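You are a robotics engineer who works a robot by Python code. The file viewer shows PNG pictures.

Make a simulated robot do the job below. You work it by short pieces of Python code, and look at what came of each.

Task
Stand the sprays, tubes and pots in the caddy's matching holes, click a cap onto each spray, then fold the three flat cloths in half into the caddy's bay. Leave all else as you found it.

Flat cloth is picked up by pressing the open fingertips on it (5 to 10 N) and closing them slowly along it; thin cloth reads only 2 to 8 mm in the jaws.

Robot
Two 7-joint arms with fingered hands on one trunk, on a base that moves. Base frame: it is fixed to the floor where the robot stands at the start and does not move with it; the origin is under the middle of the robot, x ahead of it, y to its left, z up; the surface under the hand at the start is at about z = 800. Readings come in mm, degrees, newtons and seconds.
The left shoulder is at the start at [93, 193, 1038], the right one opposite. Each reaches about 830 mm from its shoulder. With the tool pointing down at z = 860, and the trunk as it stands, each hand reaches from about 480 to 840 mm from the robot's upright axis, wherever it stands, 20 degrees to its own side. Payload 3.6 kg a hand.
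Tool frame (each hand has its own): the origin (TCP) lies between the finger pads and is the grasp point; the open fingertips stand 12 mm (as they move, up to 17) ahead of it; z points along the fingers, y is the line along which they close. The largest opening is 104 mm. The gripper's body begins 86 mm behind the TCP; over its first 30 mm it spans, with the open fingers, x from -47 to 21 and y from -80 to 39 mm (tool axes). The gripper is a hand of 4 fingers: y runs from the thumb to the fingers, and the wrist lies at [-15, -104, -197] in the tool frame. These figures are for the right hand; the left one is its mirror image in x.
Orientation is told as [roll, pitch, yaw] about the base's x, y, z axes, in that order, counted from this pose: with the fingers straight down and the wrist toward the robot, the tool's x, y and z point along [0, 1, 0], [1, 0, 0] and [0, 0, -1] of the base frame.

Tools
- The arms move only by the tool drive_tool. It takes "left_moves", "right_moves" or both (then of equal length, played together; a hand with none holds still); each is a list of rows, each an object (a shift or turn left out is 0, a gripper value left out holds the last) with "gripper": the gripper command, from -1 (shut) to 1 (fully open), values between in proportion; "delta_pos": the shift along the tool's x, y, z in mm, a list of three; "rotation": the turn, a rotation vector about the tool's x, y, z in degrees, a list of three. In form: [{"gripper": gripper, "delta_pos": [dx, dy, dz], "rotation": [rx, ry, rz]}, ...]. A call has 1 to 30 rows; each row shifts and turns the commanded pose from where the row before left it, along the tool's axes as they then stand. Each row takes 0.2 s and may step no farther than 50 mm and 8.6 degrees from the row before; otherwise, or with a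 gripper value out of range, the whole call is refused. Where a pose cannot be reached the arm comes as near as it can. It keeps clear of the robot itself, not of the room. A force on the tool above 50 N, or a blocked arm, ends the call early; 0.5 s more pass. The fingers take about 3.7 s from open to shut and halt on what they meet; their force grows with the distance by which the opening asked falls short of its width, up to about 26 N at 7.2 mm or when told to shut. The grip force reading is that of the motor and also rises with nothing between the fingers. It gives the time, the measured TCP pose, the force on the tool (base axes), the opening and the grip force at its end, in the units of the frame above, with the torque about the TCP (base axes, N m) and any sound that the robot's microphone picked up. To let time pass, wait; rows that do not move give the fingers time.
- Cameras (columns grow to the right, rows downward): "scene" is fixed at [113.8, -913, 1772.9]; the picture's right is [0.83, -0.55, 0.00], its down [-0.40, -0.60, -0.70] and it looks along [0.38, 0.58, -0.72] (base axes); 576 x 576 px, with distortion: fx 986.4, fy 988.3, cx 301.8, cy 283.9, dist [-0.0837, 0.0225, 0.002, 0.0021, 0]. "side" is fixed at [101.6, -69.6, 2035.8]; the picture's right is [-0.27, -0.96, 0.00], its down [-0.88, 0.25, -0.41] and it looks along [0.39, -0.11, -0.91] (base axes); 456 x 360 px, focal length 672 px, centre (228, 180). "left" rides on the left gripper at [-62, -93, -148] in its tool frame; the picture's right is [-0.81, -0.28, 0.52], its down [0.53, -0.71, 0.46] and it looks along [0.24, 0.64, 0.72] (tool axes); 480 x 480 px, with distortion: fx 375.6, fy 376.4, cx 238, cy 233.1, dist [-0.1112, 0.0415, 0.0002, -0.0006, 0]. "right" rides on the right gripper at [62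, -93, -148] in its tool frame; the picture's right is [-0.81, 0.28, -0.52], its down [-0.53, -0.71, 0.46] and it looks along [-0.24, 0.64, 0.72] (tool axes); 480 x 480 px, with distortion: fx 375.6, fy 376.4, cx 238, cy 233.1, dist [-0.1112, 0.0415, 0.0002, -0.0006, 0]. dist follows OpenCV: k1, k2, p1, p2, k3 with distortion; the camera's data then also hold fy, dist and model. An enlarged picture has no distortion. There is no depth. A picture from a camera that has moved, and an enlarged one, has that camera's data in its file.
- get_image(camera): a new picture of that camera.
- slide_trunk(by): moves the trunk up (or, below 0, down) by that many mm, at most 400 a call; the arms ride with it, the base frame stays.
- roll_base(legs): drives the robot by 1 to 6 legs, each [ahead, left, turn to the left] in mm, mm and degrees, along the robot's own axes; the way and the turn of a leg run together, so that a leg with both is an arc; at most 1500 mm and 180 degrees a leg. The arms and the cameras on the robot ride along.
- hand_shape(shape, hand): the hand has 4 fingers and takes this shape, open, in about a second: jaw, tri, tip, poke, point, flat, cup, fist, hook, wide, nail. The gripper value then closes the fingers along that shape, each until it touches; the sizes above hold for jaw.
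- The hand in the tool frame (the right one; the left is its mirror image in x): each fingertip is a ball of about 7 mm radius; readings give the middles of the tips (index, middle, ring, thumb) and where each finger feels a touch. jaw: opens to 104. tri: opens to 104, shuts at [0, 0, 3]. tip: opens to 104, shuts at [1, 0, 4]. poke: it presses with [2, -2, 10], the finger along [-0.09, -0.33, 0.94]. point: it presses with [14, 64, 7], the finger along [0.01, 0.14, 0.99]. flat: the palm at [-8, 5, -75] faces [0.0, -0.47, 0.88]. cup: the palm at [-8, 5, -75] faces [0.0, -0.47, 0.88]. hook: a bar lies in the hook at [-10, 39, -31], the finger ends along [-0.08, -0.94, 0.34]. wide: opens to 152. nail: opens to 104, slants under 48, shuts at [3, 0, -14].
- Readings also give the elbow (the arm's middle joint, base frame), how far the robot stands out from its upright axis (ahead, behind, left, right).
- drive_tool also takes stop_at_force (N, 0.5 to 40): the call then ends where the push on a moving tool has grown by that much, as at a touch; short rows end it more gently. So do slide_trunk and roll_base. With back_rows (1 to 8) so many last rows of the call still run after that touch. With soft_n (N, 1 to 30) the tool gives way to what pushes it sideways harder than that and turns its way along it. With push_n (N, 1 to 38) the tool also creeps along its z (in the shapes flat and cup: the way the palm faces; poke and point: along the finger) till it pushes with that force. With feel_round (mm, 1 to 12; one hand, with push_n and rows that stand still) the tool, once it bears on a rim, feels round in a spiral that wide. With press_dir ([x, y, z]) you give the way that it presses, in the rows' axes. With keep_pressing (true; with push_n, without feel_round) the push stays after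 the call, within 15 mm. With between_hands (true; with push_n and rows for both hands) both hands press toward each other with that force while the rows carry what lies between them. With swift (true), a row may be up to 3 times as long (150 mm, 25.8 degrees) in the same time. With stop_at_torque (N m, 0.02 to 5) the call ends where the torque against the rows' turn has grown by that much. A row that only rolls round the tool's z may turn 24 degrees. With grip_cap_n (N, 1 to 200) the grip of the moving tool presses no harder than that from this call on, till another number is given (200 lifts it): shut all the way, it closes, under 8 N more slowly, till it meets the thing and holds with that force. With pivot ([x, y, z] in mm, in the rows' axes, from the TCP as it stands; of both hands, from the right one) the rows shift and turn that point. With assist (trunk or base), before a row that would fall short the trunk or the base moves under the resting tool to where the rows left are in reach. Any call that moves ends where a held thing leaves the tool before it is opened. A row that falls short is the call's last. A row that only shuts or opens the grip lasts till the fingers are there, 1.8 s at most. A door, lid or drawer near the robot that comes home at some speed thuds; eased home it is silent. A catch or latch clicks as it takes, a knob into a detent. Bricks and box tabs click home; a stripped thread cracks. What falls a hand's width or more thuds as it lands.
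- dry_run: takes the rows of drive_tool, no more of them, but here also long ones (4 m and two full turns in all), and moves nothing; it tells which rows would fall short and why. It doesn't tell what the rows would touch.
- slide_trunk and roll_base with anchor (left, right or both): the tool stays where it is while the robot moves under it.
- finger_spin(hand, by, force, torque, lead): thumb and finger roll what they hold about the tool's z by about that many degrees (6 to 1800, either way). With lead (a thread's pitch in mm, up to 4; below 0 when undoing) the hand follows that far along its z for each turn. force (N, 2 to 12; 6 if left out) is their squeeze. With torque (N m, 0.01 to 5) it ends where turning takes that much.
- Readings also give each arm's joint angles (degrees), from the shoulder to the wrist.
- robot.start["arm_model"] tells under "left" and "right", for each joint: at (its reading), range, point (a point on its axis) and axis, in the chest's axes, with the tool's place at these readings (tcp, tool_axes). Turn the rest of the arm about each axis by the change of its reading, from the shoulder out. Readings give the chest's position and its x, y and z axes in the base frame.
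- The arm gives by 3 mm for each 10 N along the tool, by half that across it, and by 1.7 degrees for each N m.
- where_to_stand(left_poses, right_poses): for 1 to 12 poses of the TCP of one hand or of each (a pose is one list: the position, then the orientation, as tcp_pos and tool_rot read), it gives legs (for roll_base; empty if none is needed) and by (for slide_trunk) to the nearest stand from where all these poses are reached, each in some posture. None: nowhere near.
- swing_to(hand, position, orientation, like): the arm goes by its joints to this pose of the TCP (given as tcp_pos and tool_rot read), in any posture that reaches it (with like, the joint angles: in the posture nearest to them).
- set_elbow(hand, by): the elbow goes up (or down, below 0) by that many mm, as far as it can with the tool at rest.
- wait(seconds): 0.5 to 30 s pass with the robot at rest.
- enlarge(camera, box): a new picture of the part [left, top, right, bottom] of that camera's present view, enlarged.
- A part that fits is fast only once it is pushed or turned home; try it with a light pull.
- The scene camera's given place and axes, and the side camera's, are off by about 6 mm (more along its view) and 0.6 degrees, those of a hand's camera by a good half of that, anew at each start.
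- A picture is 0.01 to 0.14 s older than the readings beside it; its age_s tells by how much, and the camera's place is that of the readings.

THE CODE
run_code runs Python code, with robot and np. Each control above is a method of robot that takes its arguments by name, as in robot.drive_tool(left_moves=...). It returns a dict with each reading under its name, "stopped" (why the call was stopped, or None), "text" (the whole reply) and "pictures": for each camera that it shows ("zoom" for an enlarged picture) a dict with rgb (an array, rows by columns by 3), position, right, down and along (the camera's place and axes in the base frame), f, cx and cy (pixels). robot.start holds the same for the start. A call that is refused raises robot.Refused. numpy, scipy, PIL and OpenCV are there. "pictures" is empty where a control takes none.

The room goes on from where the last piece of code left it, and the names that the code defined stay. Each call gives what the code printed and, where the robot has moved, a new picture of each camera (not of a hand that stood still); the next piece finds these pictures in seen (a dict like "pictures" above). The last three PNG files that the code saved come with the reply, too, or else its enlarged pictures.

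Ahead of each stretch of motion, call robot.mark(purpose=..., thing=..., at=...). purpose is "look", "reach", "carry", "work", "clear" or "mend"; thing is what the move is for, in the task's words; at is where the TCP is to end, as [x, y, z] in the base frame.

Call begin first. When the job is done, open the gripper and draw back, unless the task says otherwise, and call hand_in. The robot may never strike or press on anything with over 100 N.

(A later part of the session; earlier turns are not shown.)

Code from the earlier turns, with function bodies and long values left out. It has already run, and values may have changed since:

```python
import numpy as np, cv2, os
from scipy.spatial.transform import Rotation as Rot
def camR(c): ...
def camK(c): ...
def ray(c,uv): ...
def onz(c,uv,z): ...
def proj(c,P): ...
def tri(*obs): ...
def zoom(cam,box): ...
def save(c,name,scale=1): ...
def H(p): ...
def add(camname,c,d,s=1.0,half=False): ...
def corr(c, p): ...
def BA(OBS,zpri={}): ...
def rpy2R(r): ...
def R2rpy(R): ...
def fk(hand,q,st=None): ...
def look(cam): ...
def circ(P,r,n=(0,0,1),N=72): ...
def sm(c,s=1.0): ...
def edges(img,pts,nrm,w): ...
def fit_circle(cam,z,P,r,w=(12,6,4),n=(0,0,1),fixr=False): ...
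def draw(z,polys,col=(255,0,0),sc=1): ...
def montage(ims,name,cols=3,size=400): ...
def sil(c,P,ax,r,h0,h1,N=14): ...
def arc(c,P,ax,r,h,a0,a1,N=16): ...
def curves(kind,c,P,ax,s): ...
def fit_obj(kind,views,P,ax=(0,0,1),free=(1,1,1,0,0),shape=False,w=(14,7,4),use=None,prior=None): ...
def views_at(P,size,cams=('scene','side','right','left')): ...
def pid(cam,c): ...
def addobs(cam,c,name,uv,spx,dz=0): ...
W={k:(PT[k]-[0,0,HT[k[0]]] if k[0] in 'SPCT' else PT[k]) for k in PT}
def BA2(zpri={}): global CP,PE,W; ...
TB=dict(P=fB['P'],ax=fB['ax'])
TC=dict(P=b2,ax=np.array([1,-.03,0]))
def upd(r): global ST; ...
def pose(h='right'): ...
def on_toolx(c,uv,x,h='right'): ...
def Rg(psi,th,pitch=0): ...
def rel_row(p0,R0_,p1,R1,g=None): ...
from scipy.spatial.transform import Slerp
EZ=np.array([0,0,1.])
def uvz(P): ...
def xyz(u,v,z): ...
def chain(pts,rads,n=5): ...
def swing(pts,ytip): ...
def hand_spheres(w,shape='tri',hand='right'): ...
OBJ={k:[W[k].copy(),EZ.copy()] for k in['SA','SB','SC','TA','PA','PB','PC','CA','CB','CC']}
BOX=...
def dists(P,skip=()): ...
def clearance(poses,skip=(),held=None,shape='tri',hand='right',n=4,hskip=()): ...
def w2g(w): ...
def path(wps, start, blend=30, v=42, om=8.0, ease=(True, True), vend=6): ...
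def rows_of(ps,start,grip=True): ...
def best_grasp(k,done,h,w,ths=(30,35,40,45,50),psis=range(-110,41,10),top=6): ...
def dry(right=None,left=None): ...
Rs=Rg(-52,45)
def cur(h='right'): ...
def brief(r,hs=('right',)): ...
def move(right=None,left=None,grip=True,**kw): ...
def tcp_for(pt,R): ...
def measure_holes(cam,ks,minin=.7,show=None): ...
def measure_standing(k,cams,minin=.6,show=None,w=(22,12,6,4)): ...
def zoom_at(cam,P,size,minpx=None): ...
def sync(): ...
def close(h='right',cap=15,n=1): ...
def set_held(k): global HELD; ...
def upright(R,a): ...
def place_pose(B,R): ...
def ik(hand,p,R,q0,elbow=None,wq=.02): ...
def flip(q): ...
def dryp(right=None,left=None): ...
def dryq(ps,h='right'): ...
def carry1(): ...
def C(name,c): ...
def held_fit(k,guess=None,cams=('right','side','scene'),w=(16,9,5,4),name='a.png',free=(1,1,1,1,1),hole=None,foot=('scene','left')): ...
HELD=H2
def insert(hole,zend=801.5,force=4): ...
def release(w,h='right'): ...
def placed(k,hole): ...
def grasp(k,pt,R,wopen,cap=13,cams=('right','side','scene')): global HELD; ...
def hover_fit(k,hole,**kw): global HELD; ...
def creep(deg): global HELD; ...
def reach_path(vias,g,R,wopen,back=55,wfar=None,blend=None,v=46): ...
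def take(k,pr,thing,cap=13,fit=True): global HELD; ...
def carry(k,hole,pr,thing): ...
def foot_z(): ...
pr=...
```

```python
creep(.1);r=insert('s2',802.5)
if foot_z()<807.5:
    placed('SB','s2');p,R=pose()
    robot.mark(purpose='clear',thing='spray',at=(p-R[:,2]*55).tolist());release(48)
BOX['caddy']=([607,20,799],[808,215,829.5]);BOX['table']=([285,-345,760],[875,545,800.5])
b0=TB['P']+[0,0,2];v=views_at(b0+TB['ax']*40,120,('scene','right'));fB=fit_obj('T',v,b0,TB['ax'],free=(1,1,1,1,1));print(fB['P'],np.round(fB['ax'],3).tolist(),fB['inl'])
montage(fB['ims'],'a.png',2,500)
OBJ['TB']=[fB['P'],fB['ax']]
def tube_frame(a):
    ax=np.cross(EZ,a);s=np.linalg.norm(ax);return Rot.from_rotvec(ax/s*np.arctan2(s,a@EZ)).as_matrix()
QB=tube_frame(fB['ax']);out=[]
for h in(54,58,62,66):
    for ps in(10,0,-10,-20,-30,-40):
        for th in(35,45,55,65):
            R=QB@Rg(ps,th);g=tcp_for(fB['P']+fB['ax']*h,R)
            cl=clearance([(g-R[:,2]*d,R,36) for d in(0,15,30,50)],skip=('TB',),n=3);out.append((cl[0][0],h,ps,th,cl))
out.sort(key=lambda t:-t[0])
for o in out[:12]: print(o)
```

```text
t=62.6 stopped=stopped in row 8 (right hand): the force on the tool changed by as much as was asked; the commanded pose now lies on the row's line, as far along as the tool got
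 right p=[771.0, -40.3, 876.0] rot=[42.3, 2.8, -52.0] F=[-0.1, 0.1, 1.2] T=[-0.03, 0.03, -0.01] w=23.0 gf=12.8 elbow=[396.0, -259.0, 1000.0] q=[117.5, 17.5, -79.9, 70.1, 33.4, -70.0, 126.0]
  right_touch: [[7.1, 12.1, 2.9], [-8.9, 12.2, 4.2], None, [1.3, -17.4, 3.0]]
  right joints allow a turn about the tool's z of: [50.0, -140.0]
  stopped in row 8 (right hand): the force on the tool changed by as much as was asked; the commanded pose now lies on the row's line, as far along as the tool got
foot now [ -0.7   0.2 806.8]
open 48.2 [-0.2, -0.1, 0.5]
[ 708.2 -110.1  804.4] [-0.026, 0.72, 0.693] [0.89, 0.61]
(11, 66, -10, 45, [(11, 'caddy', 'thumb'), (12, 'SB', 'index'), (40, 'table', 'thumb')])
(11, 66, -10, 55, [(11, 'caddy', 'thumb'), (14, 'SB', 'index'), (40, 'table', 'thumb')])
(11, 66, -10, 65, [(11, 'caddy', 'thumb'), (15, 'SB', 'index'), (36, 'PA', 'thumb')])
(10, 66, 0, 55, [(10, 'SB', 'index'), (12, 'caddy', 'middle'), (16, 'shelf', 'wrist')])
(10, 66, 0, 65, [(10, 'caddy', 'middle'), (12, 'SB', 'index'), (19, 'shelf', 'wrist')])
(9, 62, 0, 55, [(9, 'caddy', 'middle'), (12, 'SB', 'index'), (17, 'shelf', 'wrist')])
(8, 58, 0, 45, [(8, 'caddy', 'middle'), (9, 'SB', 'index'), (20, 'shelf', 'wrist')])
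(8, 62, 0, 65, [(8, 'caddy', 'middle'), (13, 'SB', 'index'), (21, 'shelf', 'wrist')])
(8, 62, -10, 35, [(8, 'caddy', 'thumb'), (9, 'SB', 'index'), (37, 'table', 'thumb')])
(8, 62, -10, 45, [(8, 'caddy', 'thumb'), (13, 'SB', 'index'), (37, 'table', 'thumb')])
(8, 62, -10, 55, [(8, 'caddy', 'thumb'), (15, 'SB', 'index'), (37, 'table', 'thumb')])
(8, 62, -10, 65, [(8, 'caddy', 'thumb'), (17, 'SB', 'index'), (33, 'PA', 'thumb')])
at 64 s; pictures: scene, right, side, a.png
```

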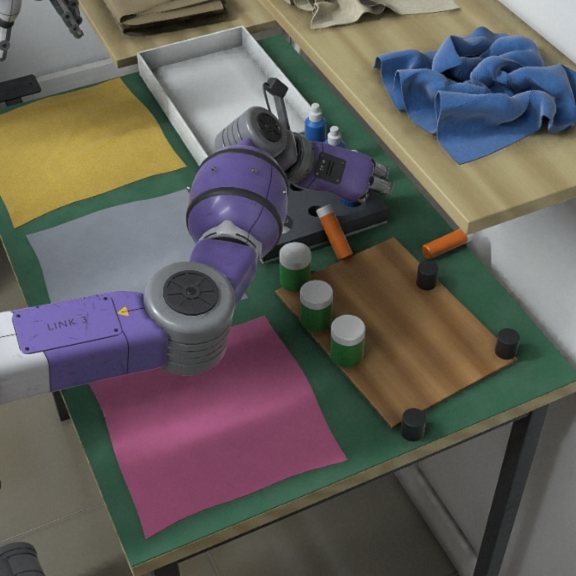

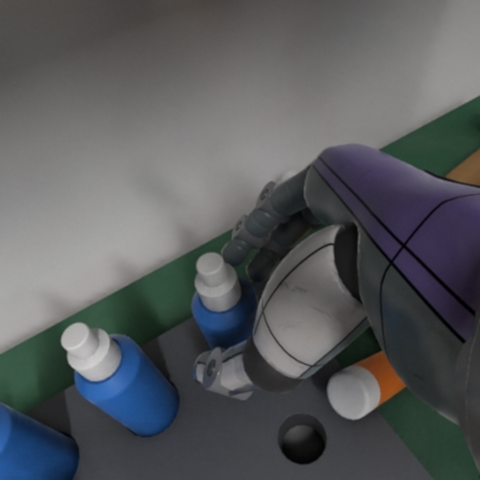

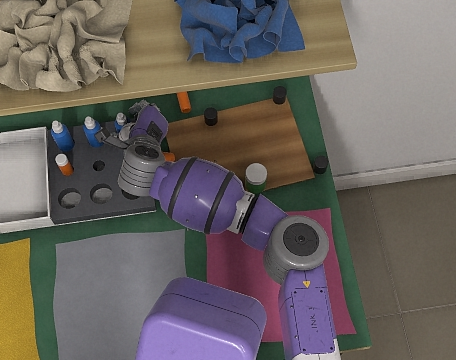

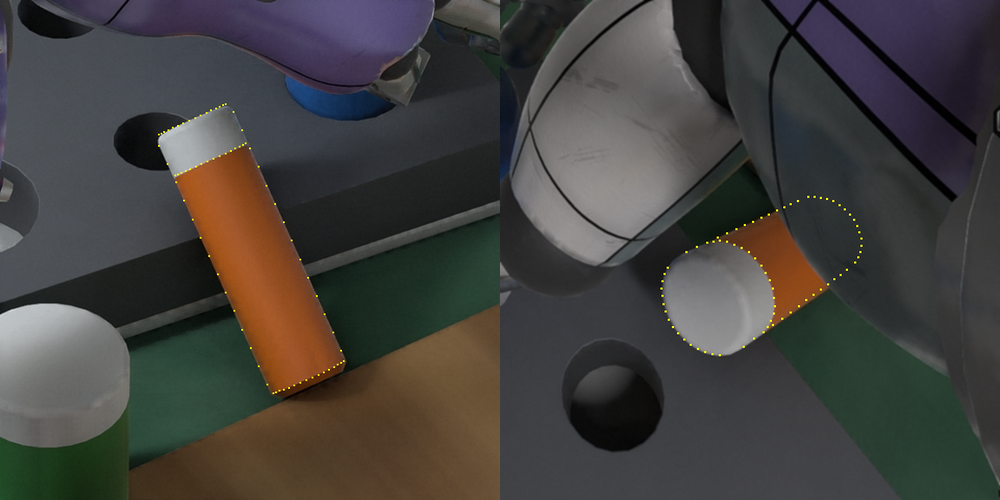

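```python
aB=np.array([-.008,.745,.667]);aB/=np.linalg.norm(aB);cB=np.array([706.6,-63.3,849.2]);OBJ['TB']=[cB-aB*65,aB]
QB=tube_frame(aB);RB=QB@Rg(-10,50);g=tcp_for(cB,RB);print(R2rpy(RB),g)
p,R=pose();Rm=Slerp([0,1],Rot.from_matrix([R,RB]))(.45).as_matrix()
pr=path([(p-R[:,2]*52+[-4,0,-4],R,46),(np.array([700,-88,902.]),Rm,40),(g-RB[:,2]*32+[0,-3,0],RB,36),(g,RB,34)],cur(),blend=[22,20,14],v=30,vend=5)
print(len(pr));
for i,q in enumerate(pr): print(q[0],R2rpy(q[1]),clearance([q],n=3))
dryp(pr)
```

```text
[ 2.3 -7.9 -6.5] [706.2 -63.2 852.2]
12
[764.8 -45.  882.7] [ 42.2   2.8 -52. ] [(6, 'SB', 'thumb'), (23, 'TB', 'ring'), (32, 'SC', 'thumb')]
[751.8 -54.9 897.3] [ 42.2   2.8 -52. ] [(15, 'SB', 'thumb'), (34, 'TB', 'ring'), (47, 'shelf', 'cam')]
[732.5 -68.1 907. ] [ 38.7   0.3 -47.8] [(32, 'SB', 'index'), (36, 'TB', 'thumb'), (46, 'shelf', 'cam')]
[719.5 -76.1 905.9] [ 33.9  -2.5 -42.3] [(31, 'TB', 'thumb'), (38, 'SB', 'index'), (56, 'shelf', 'cam')]
[709.4 -81.6 903.3] [ 28.8  -4.8 -36.5] [(30, 'TB', 'thumb'), (43, 'SB', 'index'), (61, 'PA', 'ring')]
[703.6 -82.7 899.9] [ 23.6  -6.5 -30.5] [(30, 'TB', 'thumb'), (43, 'SB', 'index'), (56, 'PA', 'thumb')]
[701.1 -80.6 896. ] [ 18.1  -7.7 -24.3] [(28, 'TB', 'thumb'), (40, 'SB', 'index'), (51, 'PA', 'thumb')]
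[701.  -76.2 891.8] [ 12.6  -8.3 -18.1] [(25, 'TB', 'thumb'), (34, 'SB', 'index'), (49, 'PA', 'thumb')]
[701.6 -71.1 885.9] [  7.1  -8.4 -11.9] [(21, 'TB', 'thumb'), (25, 'SB', 'index'), (44, 'caddy', 'thumb')]
[702.9 -66.4 875.6] [ 2.8 -8.  -7.1] [(12, 'TB', 'index'), (18, 'SB', 'index'), (34, 'caddy', 'thumb')]
[705.  -64.2 860.4] [ 2.3 -7.9 -6.5] [(6, 'TB', 'index'), (15, 'SB', 'index'), (18, 'caddy', 'thumb')]
[706.2 -63.2 852.2] [ 2.3 -7.9 -6.5] [(6, 'TB', 'thumb'), (10, 'caddy', 'thumb'), (13, 'SB', 'index')]
every row is in reach
at 64 s; pictures: scene, side
```

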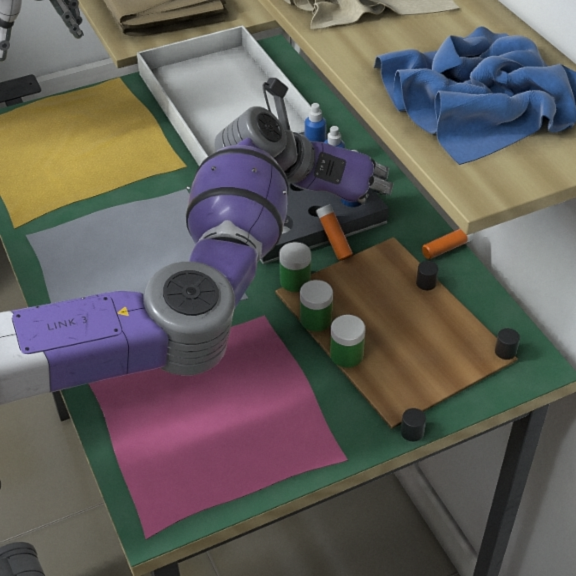

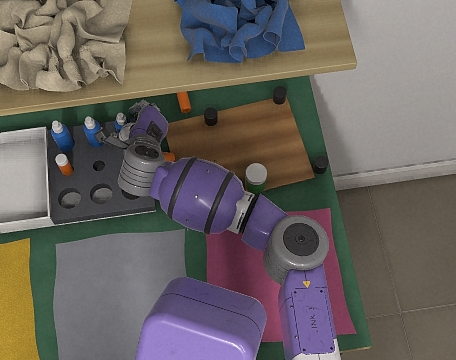

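```python
pre=g-RB[:,2]*26
pr=path([(p-R[:,2]*52+[-4,0,-4],R,48),(np.array([700,-88,902.]),Rm,42),(pre,RB,38)],cur(),blend=[22,20],v=30,vend=6)
robot.mark(purpose='reach',thing='tube',at=g.tolist())
r=move(pr)
v=views_at(cB-aB*25,120,('scene','right','side'));fB=fit_obj('T',v,OBJ['TB'][0],aB,free=(1,1,1,1,1));print(fB['P'],np.round(fB['ax'],3).tolist(),fB['inl'],fB['P']+fB['ax']*65)
montage(fB['ims'],'a.png',3,500)
```

```text
t=66.7 stopped=None
 right p=[702.5, -64.9, 877.6] rot=[2.1, -7.8, -6.3] F=[0.1, 0.4, 0.4] T=[-0.05, 0.04, -0.03] w=39.5 gf=0.1 elbow=[387.0, -296.0, 1050.0] q=[127.0, 24.7, -89.1, 81.1, 50.5, -70.9, 69.9]
  right joints allow a turn about the tool's z of: [70.0, -90.0]
[ 707.2 -111.4  805.8] [-0.021, 0.724, 0.69] [0.95, 0.53, 0.13] [705.8 -64.3 850.6]
at 67 s; pictures: scene, right, side, a.png
```

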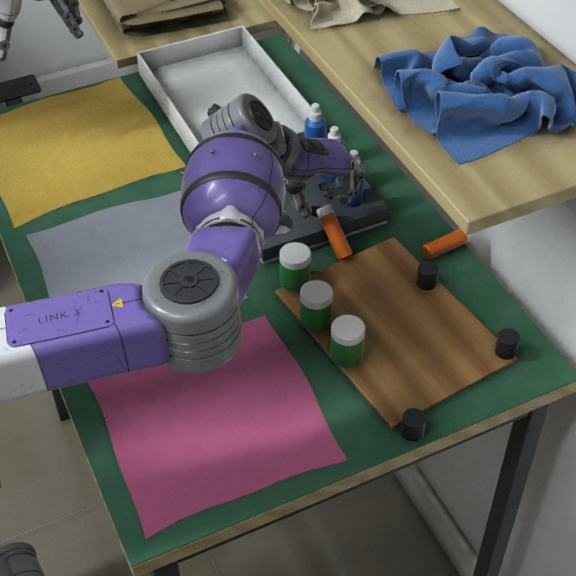

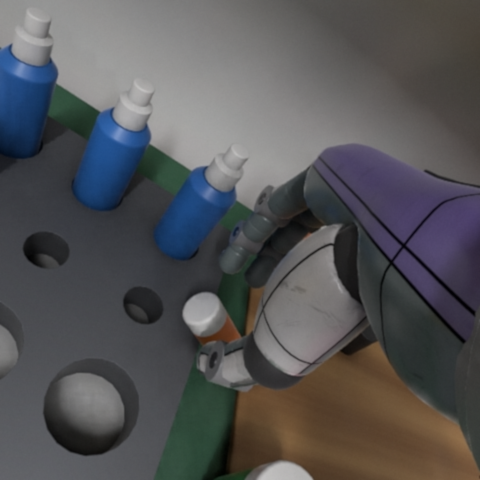

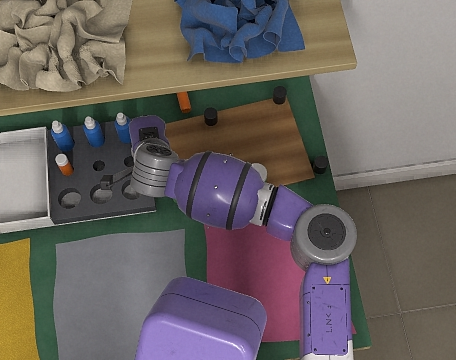

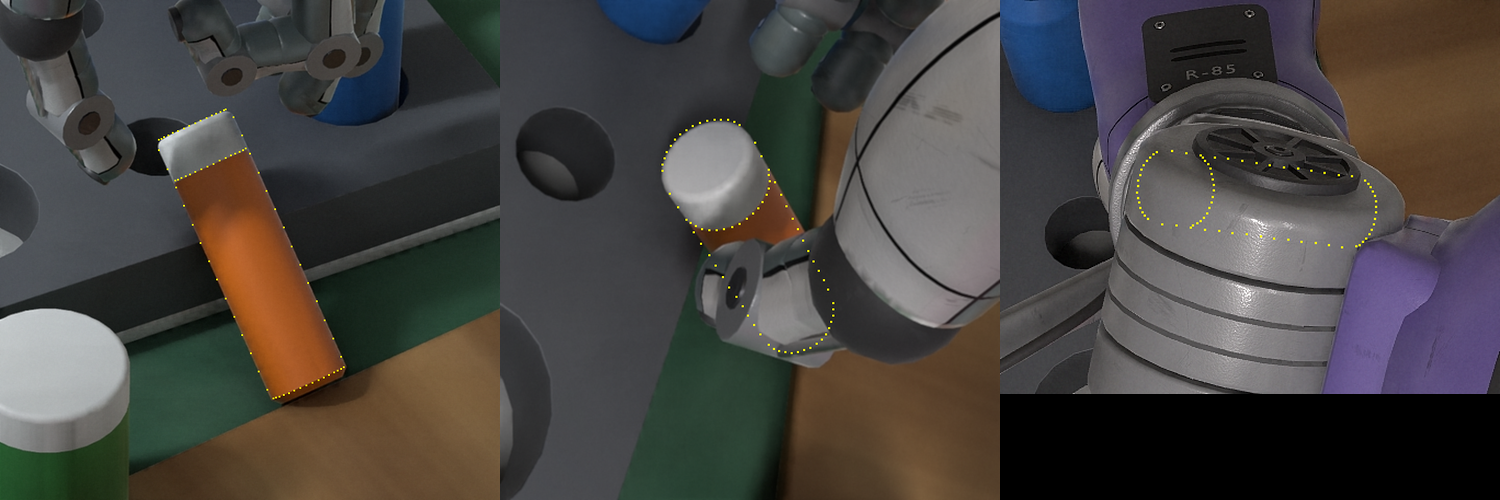

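```python
measure_holes('right',['t1','t2','p2']);BA2({'CC':(800,1.5)});sync()
aB=(aB+fB['ax'])/2;aB/=np.linalg.norm(aB);cB=np.array([706.1,-64.0,850.2]);OBJ['TB']=[cB-aB*65,aB]
grasp('TB',cB,RB,33,cap=13)
creep(2.0)
hov,Rh=place_pose(W['t1']+[0,0,7],Rg(-52,45));p,R=pose();print(R2rpy(Rh))
sl=Slerp([0,1],Rot.from_matrix([R,Rh]))
pr=path([(p+[-4,0,30],sl(.1).as_matrix()),(np.array([700,-45,918.]),sl(.55).as_matrix()),(hov+[-4,-8,16],Rh),(hov,Rh)],cur(),blend=[15,30,12],v=36)
for i,q in enumerate(pr): print(q[0],R2rpy(q[1]),clearance([q],skip=('TB',),held=HELD,n=3))
print(clearance([(hov-[0,0,31],Rh,38)],skip=('TB',)))
```

```text
t1 right 0.9 [-0.1 -1.5  0.6]
t2 right 0.92 [-0.  -1.4  0.6]
p2 right 0.94 [-0.1 -1.4  0.6]
scene [ 2.93  0.27 -1.73 -0.17  0.48  0.34] +- [1.46 1.19 1.39 0.05 0.05 0.05]
side [ 1.7  -2.62 -8.1   0.05  0.38 -0.11] +- [1.54 1.57 1.6  0.06 0.06 0.05]
left [-0.5  -2.09  5.08 -0.04 -0.09  0.2 ] +- [0.89 0.88 1.34 0.1  0.09 0.08]
right [ 0.8  -1.18 -8.14 -0.24 -0.24 -0.1 ] +- [0.52 0.49 1.38 0.06 0.06 0.06]
rms 0.3814045959474142 sd point [1.11 0.67 1.03] big []
t=67.7 stopped=None
 right p=[705.8, -63.3, 853.4] rot=[2.7, -7.9, -6.9] F=[-0.3, 0.2, 0.2] T=[-0.04, -0.03, -0.04] w=34.4 gf=0.0 elbow=[388.0, -294.0, 1036.0] q=[124.3, 24.3, -89.5, 80.3, 47.8, -69.0, 71.7]
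  right joints allow a turn about the tool's z of: [70.0, -90.0]
aim [705.7 -63.9 853.2]
t=69.4 stopped=None
 right p=[705.8, -63.4, 853.6] rot=[2.7, -7.9, -6.9] F=[-0.2, 0.3, 0.6] T=[-0.04, -0.02, -0.01] w=16.8 gf=12.5 elbow=[388.0, -294.0, 1036.0] q=[124.4, 24.3, -89.5, 80.3, 47.8, -69.0, 71.7]
  left_mean force: [0.04, -0.18, -0.22]
  right_mean force: [-0.21, 0.04, 0.38]
  right_touch: [[6.5, 9.2, 3.4], [-7.2, 9.6, 5.2], None, [-0.1, -10.7, 3.1]]
  right joints allow a turn about the tool's z of: [70.0, -90.0]
[[8.4, 14.0, 4.3], [-9.4, 14.2, 3.6], [-24.7, -7.4, -60.9], [0.0, -17.5, 2.6]]
fit [ 705.4 -112.7  808. ] tilt [-1.3 43. ] inl [0.55, 0.22, 0.54] shift [-1.7 -0.9  1.9]
[ 48.7   1.2 -52. ]
[704.2 -63.4 865.6] [ 4.6 -8.3 -8.8] [(9, 'held-table', ''), (11, 'held-board', ''), (12, 'held-caddy', '')]
[702.2 -61.7 882.9] [  8.8  -8.9 -12.9] [(19, 'held-caddy', ''), (23, 'held-table', ''), (24, 'SB', 'index')]
[701.2 -57.3 894.9] [ 14.6  -9.2 -18.6] [(18, 'held-caddy', ''), (29, 'SB', 'index'), (32, 'held-table', '')]
[700.8 -52.1 904.1] [ 20.5  -8.9 -24.4] [(12, 'held-caddy', ''), (31, 'SB', 'index'), (39, 'held-table', '')]
[701.3 -44.4 911.5] [ 26.3  -8.1 -30.1] [(15, 'held-caddy', ''), (31, 'SB', 'index'), (44, 'held-table', '')]
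[703.2 -33.  916.6] [ 32.   -6.7 -35.6] [(19, 'held-caddy', ''), (30, 'SB', 'index'), (43, 'held-SB', '')]
[706.5 -17.6 919. ] [ 37.5  -4.7 -41. ] [(21, 'held-caddy', ''), (29, 'SB', 'index'), (41, 'held-SB', '')]
[710.7  -0.4 919.6] [ 42.6  -2.4 -46. ] [(22, 'held-caddy', ''), (31, 'SB', 'index'), (43, 'SC', 'index')]
[714.   13.4 919.9] [ 46.4  -0.3 -49.8] [(23, 'held-caddy', ''), (35, 'SB', 'middle'), (35, 'SC', 'index')]
[717.8  25.2 912.8] [ 48.6   1.1 -51.9] [(16, 'held-caddy', ''), (28, 'SC', 'index'), (34, 'held-SC', '')]
[719.9  29.6 904.4] [ 48.7   1.2 -52. ] [(8, 'held-caddy', ''), (25, 'SC', 'index'), (32, 'held-SC', '')]
[(14, 'SC', 'index'), (22, 'SB', 'index'), (27, 'caddy', 'middle'), (30, 'TA', 'thumb')]
at 69 s; pictures: scene, right, side, a.png
```

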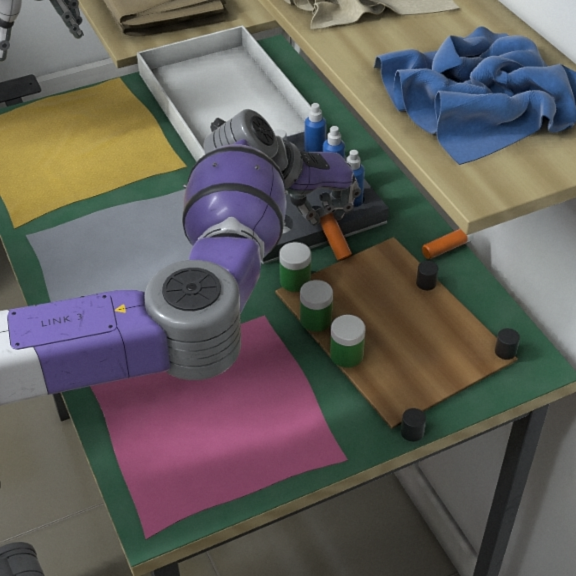

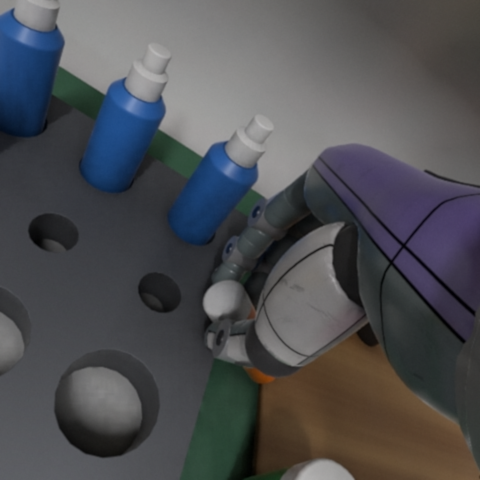

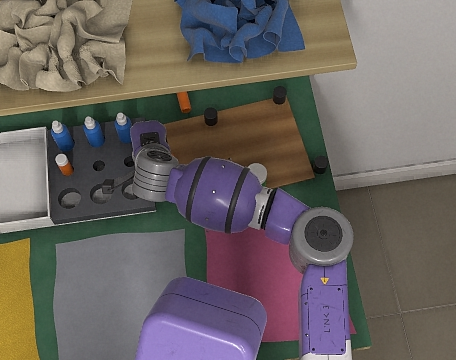

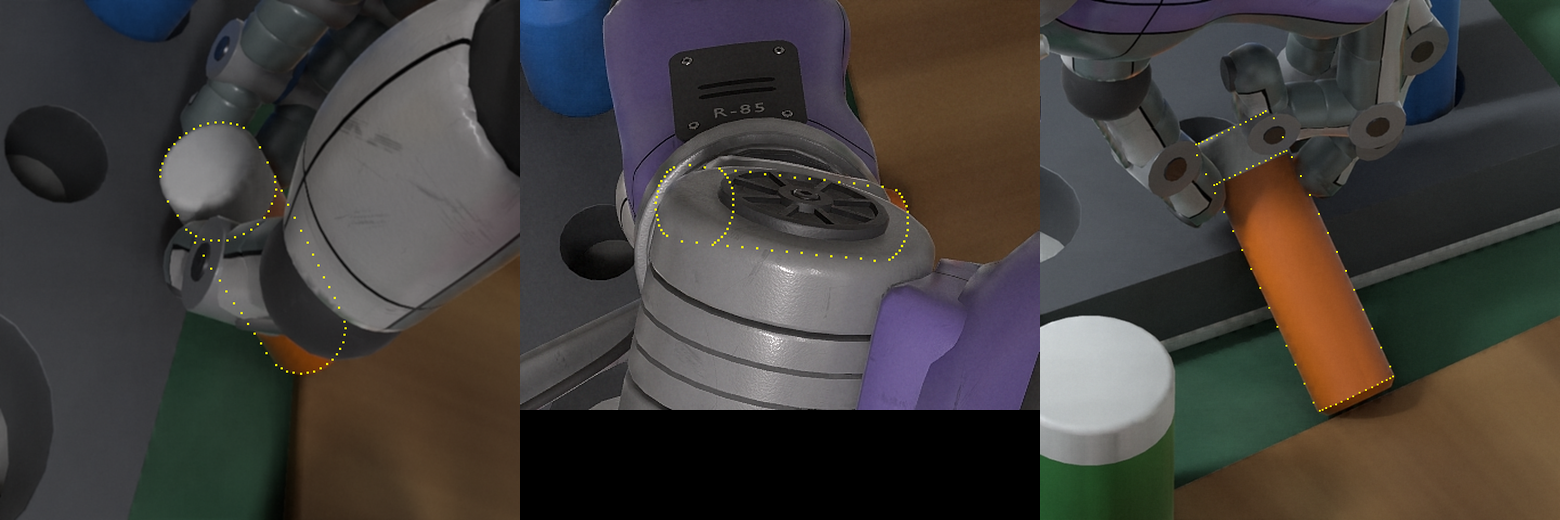

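```python
hov,Rh=place_pose(W['t1']+[0,0,7],Rg(-56,45));sl=Slerp([0,1],Rot.from_matrix([R,Rh]))
pr=path([(p+[-4,-2,36],sl(.1).as_matrix()),(np.array([700,-45,922.]),sl(.58).as_matrix()),(hov+[-4,-8,16],Rh),(hov,Rh)],cur(),blend=[15,30,12],v=36)
print(clearance(pr[1:],skip=('TB',),held=HELD,n=6))
f=carry('TB','t1',pr,'tube')
```

```text
[(8, 'held-caddy', ''), (26, 'SB', 'index'), (26, 'SC', 'index'), (28, 'held-board', ''), (28, 'held-table', ''), (32, 'held-SC', '')]
every row is in reach
t=72.1 stopped=None
 right p=[719.2, 30.4, 904.2] rot=[48.5, 0.8, -56.0] F=[0.2, -0.2, 0.4] T=[0.02, 0.1, 0.01] w=16.2 gf=13.3 elbow=[401.0, -230.0, 999.0] q=[117.4, 12.1, -80.9, 82.1, 24.4, -84.6, 141.9]
  right_touch: [[7.9, 8.5, 3.7], [-8.2, 10.0, 5.3], None, [0.3, -11.0, 2.9]]
  right joints allow a turn about the tool's z of: [90.0, -360.0]
fit [721.7  35.3 835.9] tilt [-1.3 -1.7] inl [0.51, 0.55, 0.42, 0.42] shift [ 2.6  2.8 -1. ]
foot-hole [2.12, 3.16, 5.7]
at 72 s; pictures: scene, right, side, a.png
```

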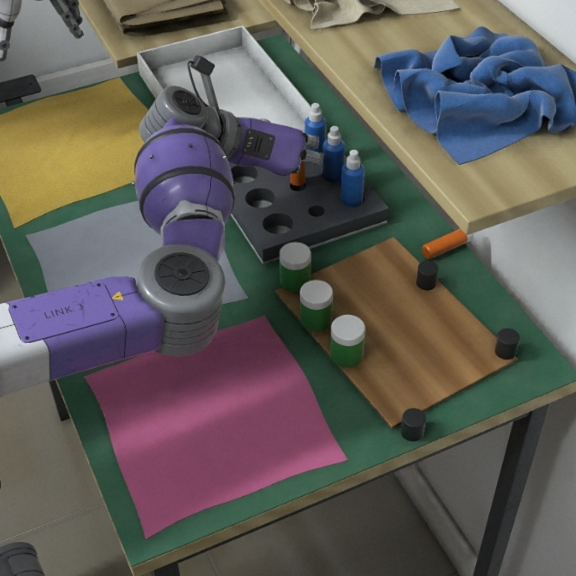

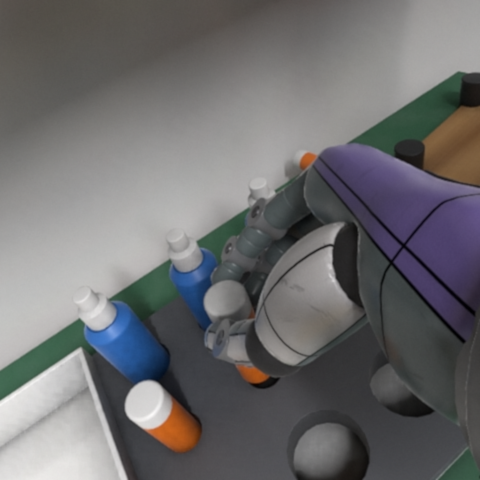

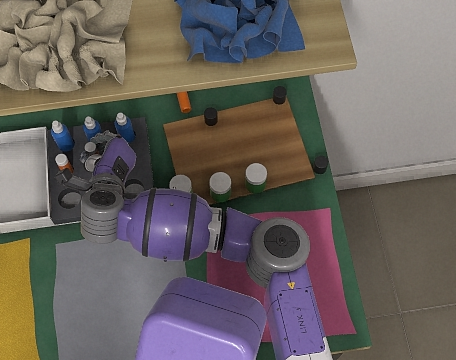

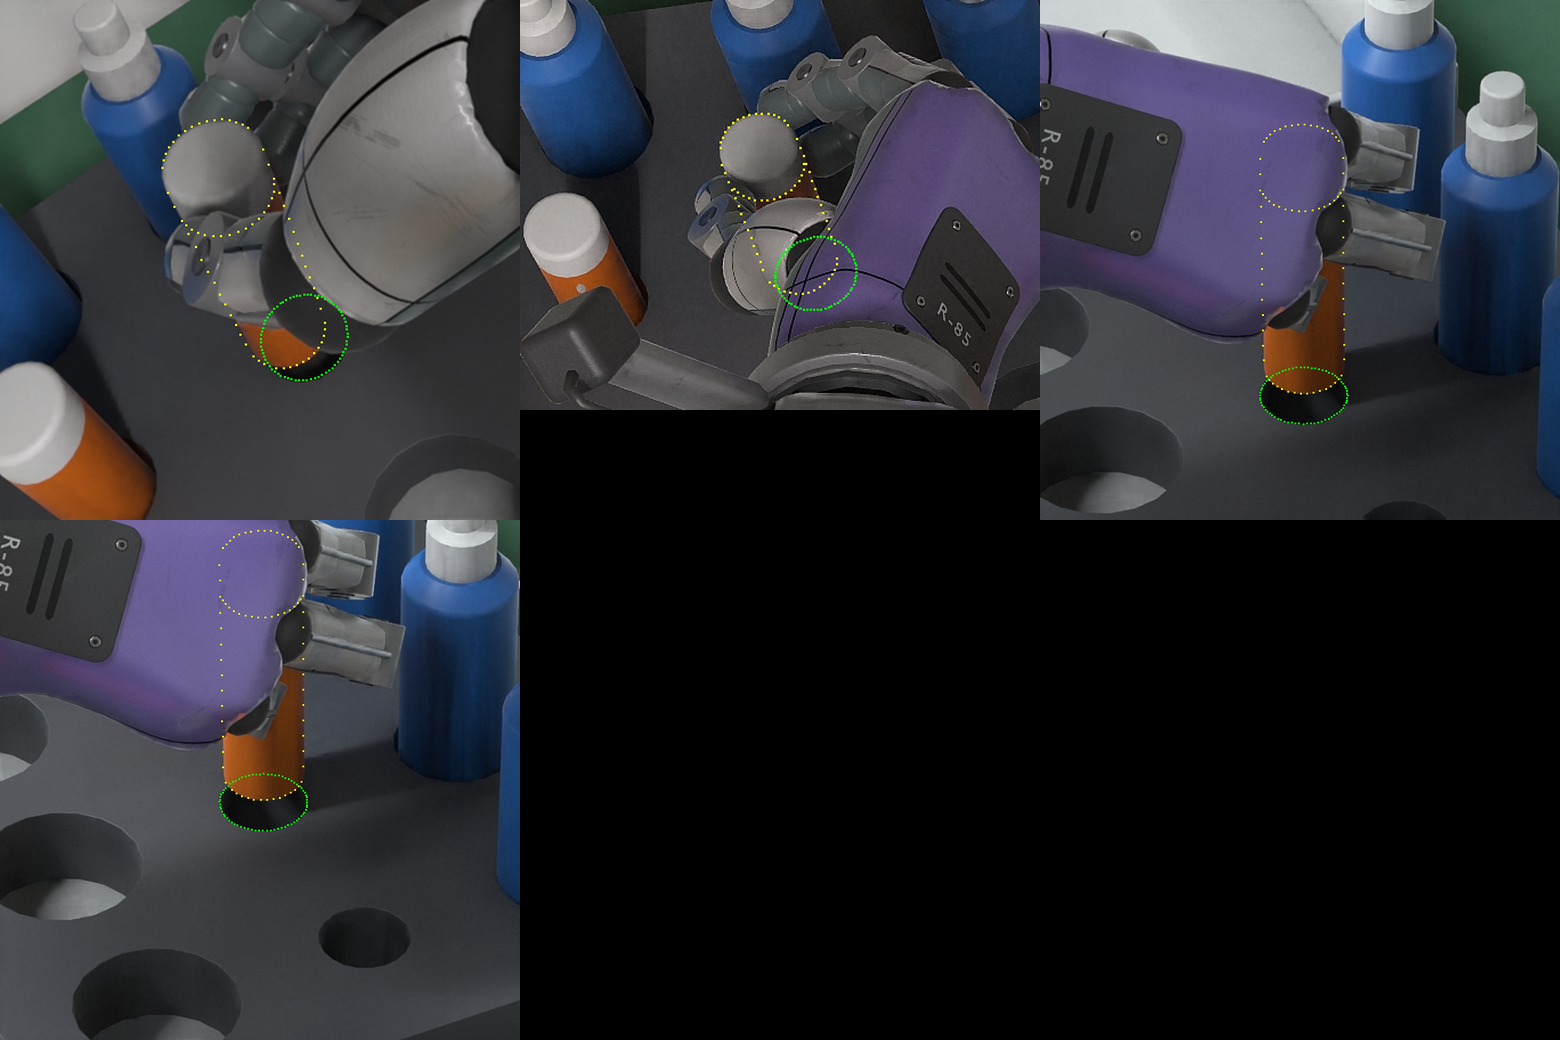

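```python
creep(.5);r=insert('t1',802.5)
if foot_z()<808:
    placed('TB','t1');p,R=pose()
    robot.mark(purpose='clear',thing='tube',at=(p-R[:,2]*55).tolist());release(35)
BOX['bayR']=([607,214,799],[808,218,847])
for hole in('p0','p1','p2'):
    out=[]
    for th in(15,25,35):
        for psi in range(-70,-15,6):
            R=Rg(psi,th);g=tcp_for([*W[hole][:2],805.5+45],R)
            cl=clearance([(g+EZ*d,R,56) for d in(0,20)]+[(g-R[:,2]*25,R,56)],n=3);out.append((cl[0][0],th,psi,cl))
    out.sort(key=lambda t:-t[0]);print(hole,*out[:4],sep='\n')
    OBJ['Px'+hole]=[np.array([*W[hole][:2],805.5]),EZ]
for k in[k for k in OBJ if k.startswith('Px')]: del OBJ[k]
```

```text
t=74.5 stopped=stopped in row 8 (right hand): the force on the tool changed by as much as was asked; the commanded pose now lies on the row's line, as far along as the tool got
 right p=[719.1, 29.3, 874.7] rot=[46.0, 0.3, -56.0] F=[-0.1, -0.4, 1.6] T=[0.01, 0.03, 0.03] w=15.7 gf=13.1 elbow=[399.0, -225.0, 986.0] q=[115.0, 11.2, -81.6, 80.1, 23.2, -84.0, 140.9]
  right_touch: [[7.4, 8.7, 2.9], [-7.8, 8.8, 5.4], None, [1.9, -11.1, 2.6]]
  right joints allow a turn about the tool's z of: [90.0, -210.0]
  stopped in row 8 (right hand): the force on the tool changed by as much as was asked; the commanded pose now lies on the row's line, as far along as the tool got
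foot now [  0.4   0.2 806.3]
open 34.4 [-0.1, 0.0, 0.2]
p0
(8, 35, -34, [(8, 'caddy', 'middle'), (9, 'TA', 'index'), (9, 'bayR', 'thumb')])
(7, 25, -34, [(7, 'TA', 'index'), (8, 'bayR', 'thumb'), (9, 'caddy', 'middle')])
(6, 35, -40, [(6, 'bayR', 'thumb'), (8, 'caddy', 'middle'), (9, 'bayN', 'thumb')])
(5, 15, -40, [(5, 'bayR', 'thumb'), (8, 'TA', 'index'), (9, 'bayN', 'thumb')])
p1
(10, 15, -64, [(10, 'Pxp0', 'thumb'), (10, 'caddy', 'middle'), (24, 'TB', 'index')])
(10, 15, -58, [(10, 'caddy', 'middle'), (13, 'Pxp0', 'thumb'), (20, 'TB', 'index')])
(10, 15, -52, [(10, 'caddy', 'middle'), (16, 'TB', 'index'), (17, 'Pxp0', 'thumb')])
(10, 15, -46, [(10, 'caddy', 'middle'), (12, 'TB', 'index'), (20, 'Pxp0', 'thumb')])
p2
(10, 15, -64, [(10, 'Pxp1', 'thumb'), (10, 'caddy', 'middle'), (24, 'PA', 'ring')])
(10, 15, -58, [(10, 'caddy', 'middle'), (13, 'Pxp1', 'thumb'), (23, 'PA', 'ring')])
(10, 15, -52, [(10, 'caddy', 'middle'), (17, 'Pxp1', 'thumb'), (23, 'PA', 'ring')])
(10, 15, -46, [(10, 'caddy', 'middle'), (21, 'Pxp1', 'thumb'), (24, 'PA', 'ring')])
at 76 s; pictures: scene, right, side
```

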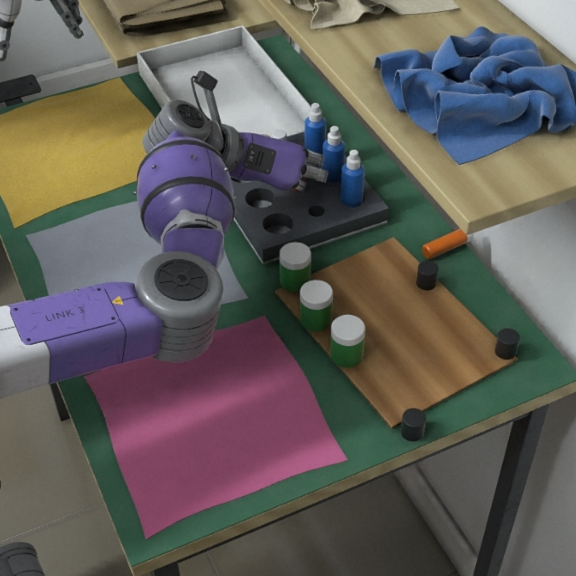

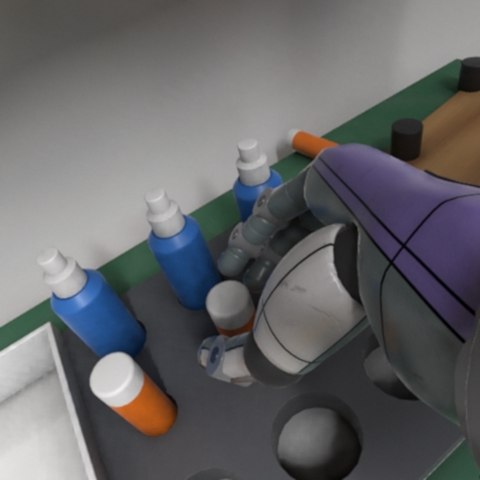

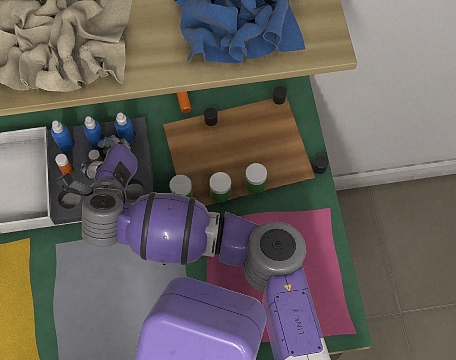

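```python
Rp=Rg(-35,30);g=tcp_for(W['PA']+[0,0,46],Rp)
pr=reach_path([(p-R[:,2]*55,R,37)],g,Rp,60,back=50,wfar=66,blend=[28,28],v=40)
cl=clearance(pr[2:],n=6);print(len(pr),cl);print(clearance(pr,skip=('PA','TB')))
if cl[0][0]>=6 and take('PA',pr,'pot'):
    creep(.5)
    hov,Rh=place_pose(W['p0']+[0,0,7],Rp);p,R=pose()
    pr=path([(p+[2,4,48],R),(hov+[-8,-16,18],Rh),(hov+[0,0,8],Rh),(hov,Rh)],cur(),blend=[22,25,8],v=42)
    cl=clearance(pr[1:],skip=('PA',),held=HELD,n=7);print(len(pr),cl)
    print(clearance([(hov-[0,0,31],Rh,54)],skip=('PA',)))
```

```text
13 [(0, 'PB', 'ring'), (5, 'TB', 'thumb'), (9, 'PA', 'thumb'), (16, 'SB', 'middle'), (18, 'SC', 'index'), (37, 'board', 'middle')]
[(0, 'PB', 'ring'), (16, 'SB', 'middle'), (16, 'SC', 'index'), (31, 'caddy', 'middle')]
at 76 s; pictures: none, as the robot has not moved
```

```python
g=tcp_for(W['PC']+[0,0,46],Rp)
pr=reach_path([(p-R[:,2]*62,R,35.5),(np.array([625,-200,915.]),Rp,64)],g,Rp,60,back=55,wfar=66,blend=[22,60,28],v=44)
cl=clearance(pr[2:],n=6);print(len(pr),cl);print(clearance(pr,skip=('PC','TB')))
if cl[0][0]>=6 and take('PC',pr,'pot'):
    creep(.5)
    hov,Rh=place_pose(W['p0']+[0,0,7],Rp);p,R=pose()
    pr=path([(p+[0,0,78],R),(np.array([628,-90,930.]),Rh),(hov+[-6,-12,20],Rh),(hov+[0,0,8],Rh),(hov,Rh)],cur(),blend=[25,60,25,8],v=44)
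    cl=clearance(pr[1:],skip=('PC',),held=HELD,n=7);print(len(pr),cl)
    print(clearance([(hov-[0,0,31],Rh,54)],skip=('PC',)))
```

```text
16 [(6, 'TB', 'thumb'), (9, 'PC', 'thumb'), (17, 'SB', 'middle'), (20, 'SC', 'index'), (32, 'PB', 'thumb'), (37, 'board', 'middle')]
[(17, 'SB', 'middle'), (17, 'SC', 'index'), (32, 'PB', 'thumb'), (32, 'caddy', 'middle')]
every row is in reach
t=79.6 stopped=None
 right p=[605.7, -262.4, 854.3] rot=[30.0, 0.0, -34.9] F=[0.3, 0.2, 0.2] T=[-0.03, 0.06, -0.02] w=59.6 gf=0.1 elbow=[229.0, -473.0, 1013.0] q=[111.4, 68.8, -77.2, 113.4, 48.8, -60.6, 98.6]
  right joints allow a turn about the tool's z of: [110.0, -40.0]
aim [ 605.  -261.9  855.1]
t=81.5 stopped=None
 right p=[605.6, -262.3, 854.4] rot=[30.0, 0.0, -35.0] F=[0.3, 0.0, 0.1] T=[0.0, 0.02, 0.01] w=33.6 gf=13.4 elbow=[229.0, -473.0, 1013.0] q=[111.4, 68.8, -77.2, 113.5, 48.8, -60.7, 98.6]
  left_mean force: [0.21, -0.11, -0.03]
  right_mean force: [0.2, 0.12, 0.31]
  right_touch: [[6.6, 18.7, 4.7], [-8.3, 19.0, 3.9], None, [0.1, -22.2, 2.8]]
  right joints allow a turn about the tool's z of: [110.0, -40.0]
[[9.4, 22.7, 3.9], [-9.5, 22.9, 4.4], [-24.7, -7.6, -60.9], [0.2, -26.9, 2.4]]
fit [ 604.5 -259.6  806.8] tilt [-0.2 -0.2] inl [0.5, 0.47, 0.23] shift [-1.2  1.3  0.4]
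13 [(8, 'held-caddy', ''), (10, 'held-bayR', ''), (15, 'TA', 'index'), (17, 'held-PA', ''), (21, 'held-PB', ''), (27, 'TB', 'middle'), (28, 'held-bayN', '')]
[(8, 'TA', 'index'), (9, 'caddy', 'middle'), (10, 'bayR', 'thumb'), (13, 'TB', 'middle')]
at 82 s; pictures: scene, right, side, a.png
```

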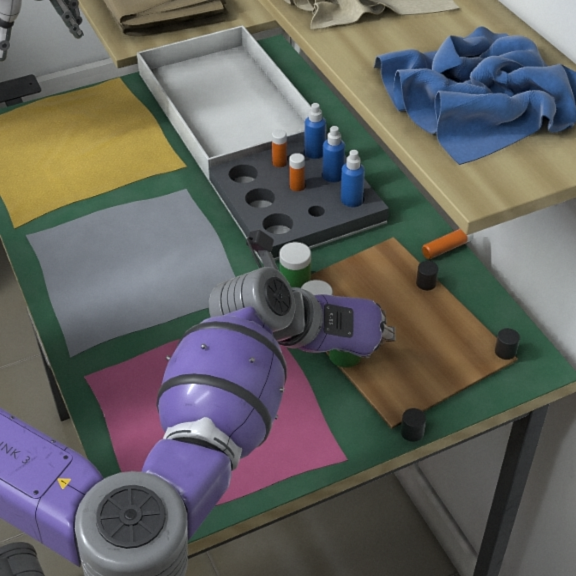

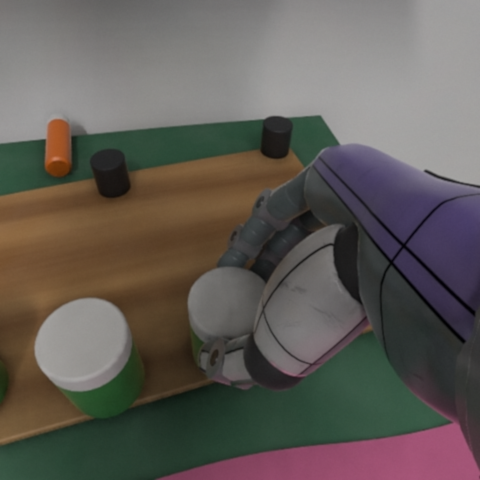

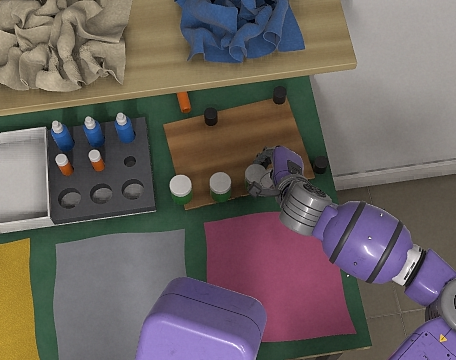

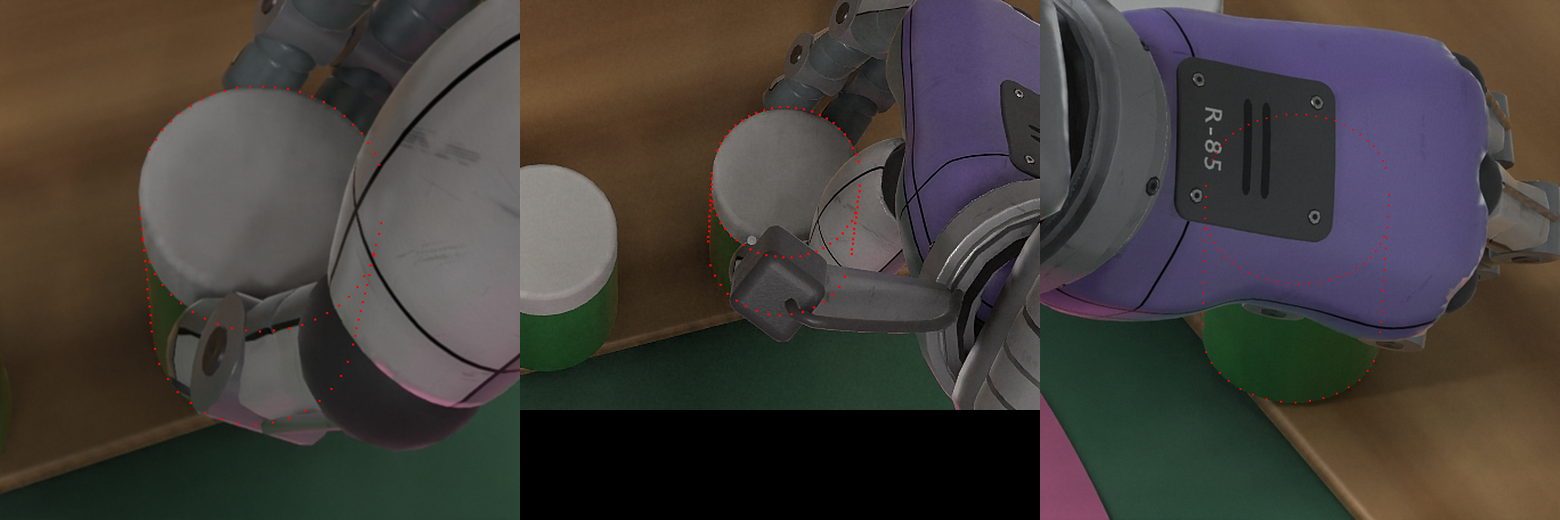

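```python
for k in('CA','CB','PB'): measure_standing(k,['right'])
vTC=views_at(TC['P']+[35,0,4],110,('right','side','scene'))
pr=path([(p+[0,0,82],R),(np.array([628,-70,936.]),Rh),(hov+[-6,-14,22],Rh),(hov+[0,0,8],Rh),(hov,Rh)],cur(),blend=[25,60,25,8],v=44)
print(clearance(pr[1:],skip=('PC',),held=HELD,n=5))
f=carry('PC','p0',pr,'pot')
```

```text
CA right [0.93] [ 1.6  0.2 -0.5]
CB right [0.97] [ 1.5 -0.6 -0.4]
PB right [0.9] [0.4 0.1 0. ]
[(8, 'held-caddy', ''), (10, 'held-bayR', ''), (15, 'TA', 'index'), (24, 'held-PA', ''), (26, 'held-PB', '')]
every row is in reach
t=84.5 stopped=None
 right p=[667.4, 99.3, 886.0] rot=[29.4, 0.0, -35.0] F=[-0.1, -0.2, -0.3] T=[0.01, 0.02, 0.01] w=33.6 gf=13.0 elbow=[405.0, -196.0, 1028.0] q=[123.0, 6.0, -84.2, 79.0, 41.9, -82.4, 118.8]
  right_touch: [[6.9, 18.4, 4.5], [-8.4, 18.9, 3.0], None, [0.2, -21.7, 2.6]]
  right joints allow a turn about the tool's z of: [60.0, -150.0]
fit [665.5 102.5 839.1] tilt [0.1 0. ] inl [0.34, 0.42, 0.42, 0.43, 0.5] shift [-0.8  0.6  0.7]
foot-hole [-1.1, 1.21, 8.86]
at 85 s; pictures: scene, right, side, a.png
```

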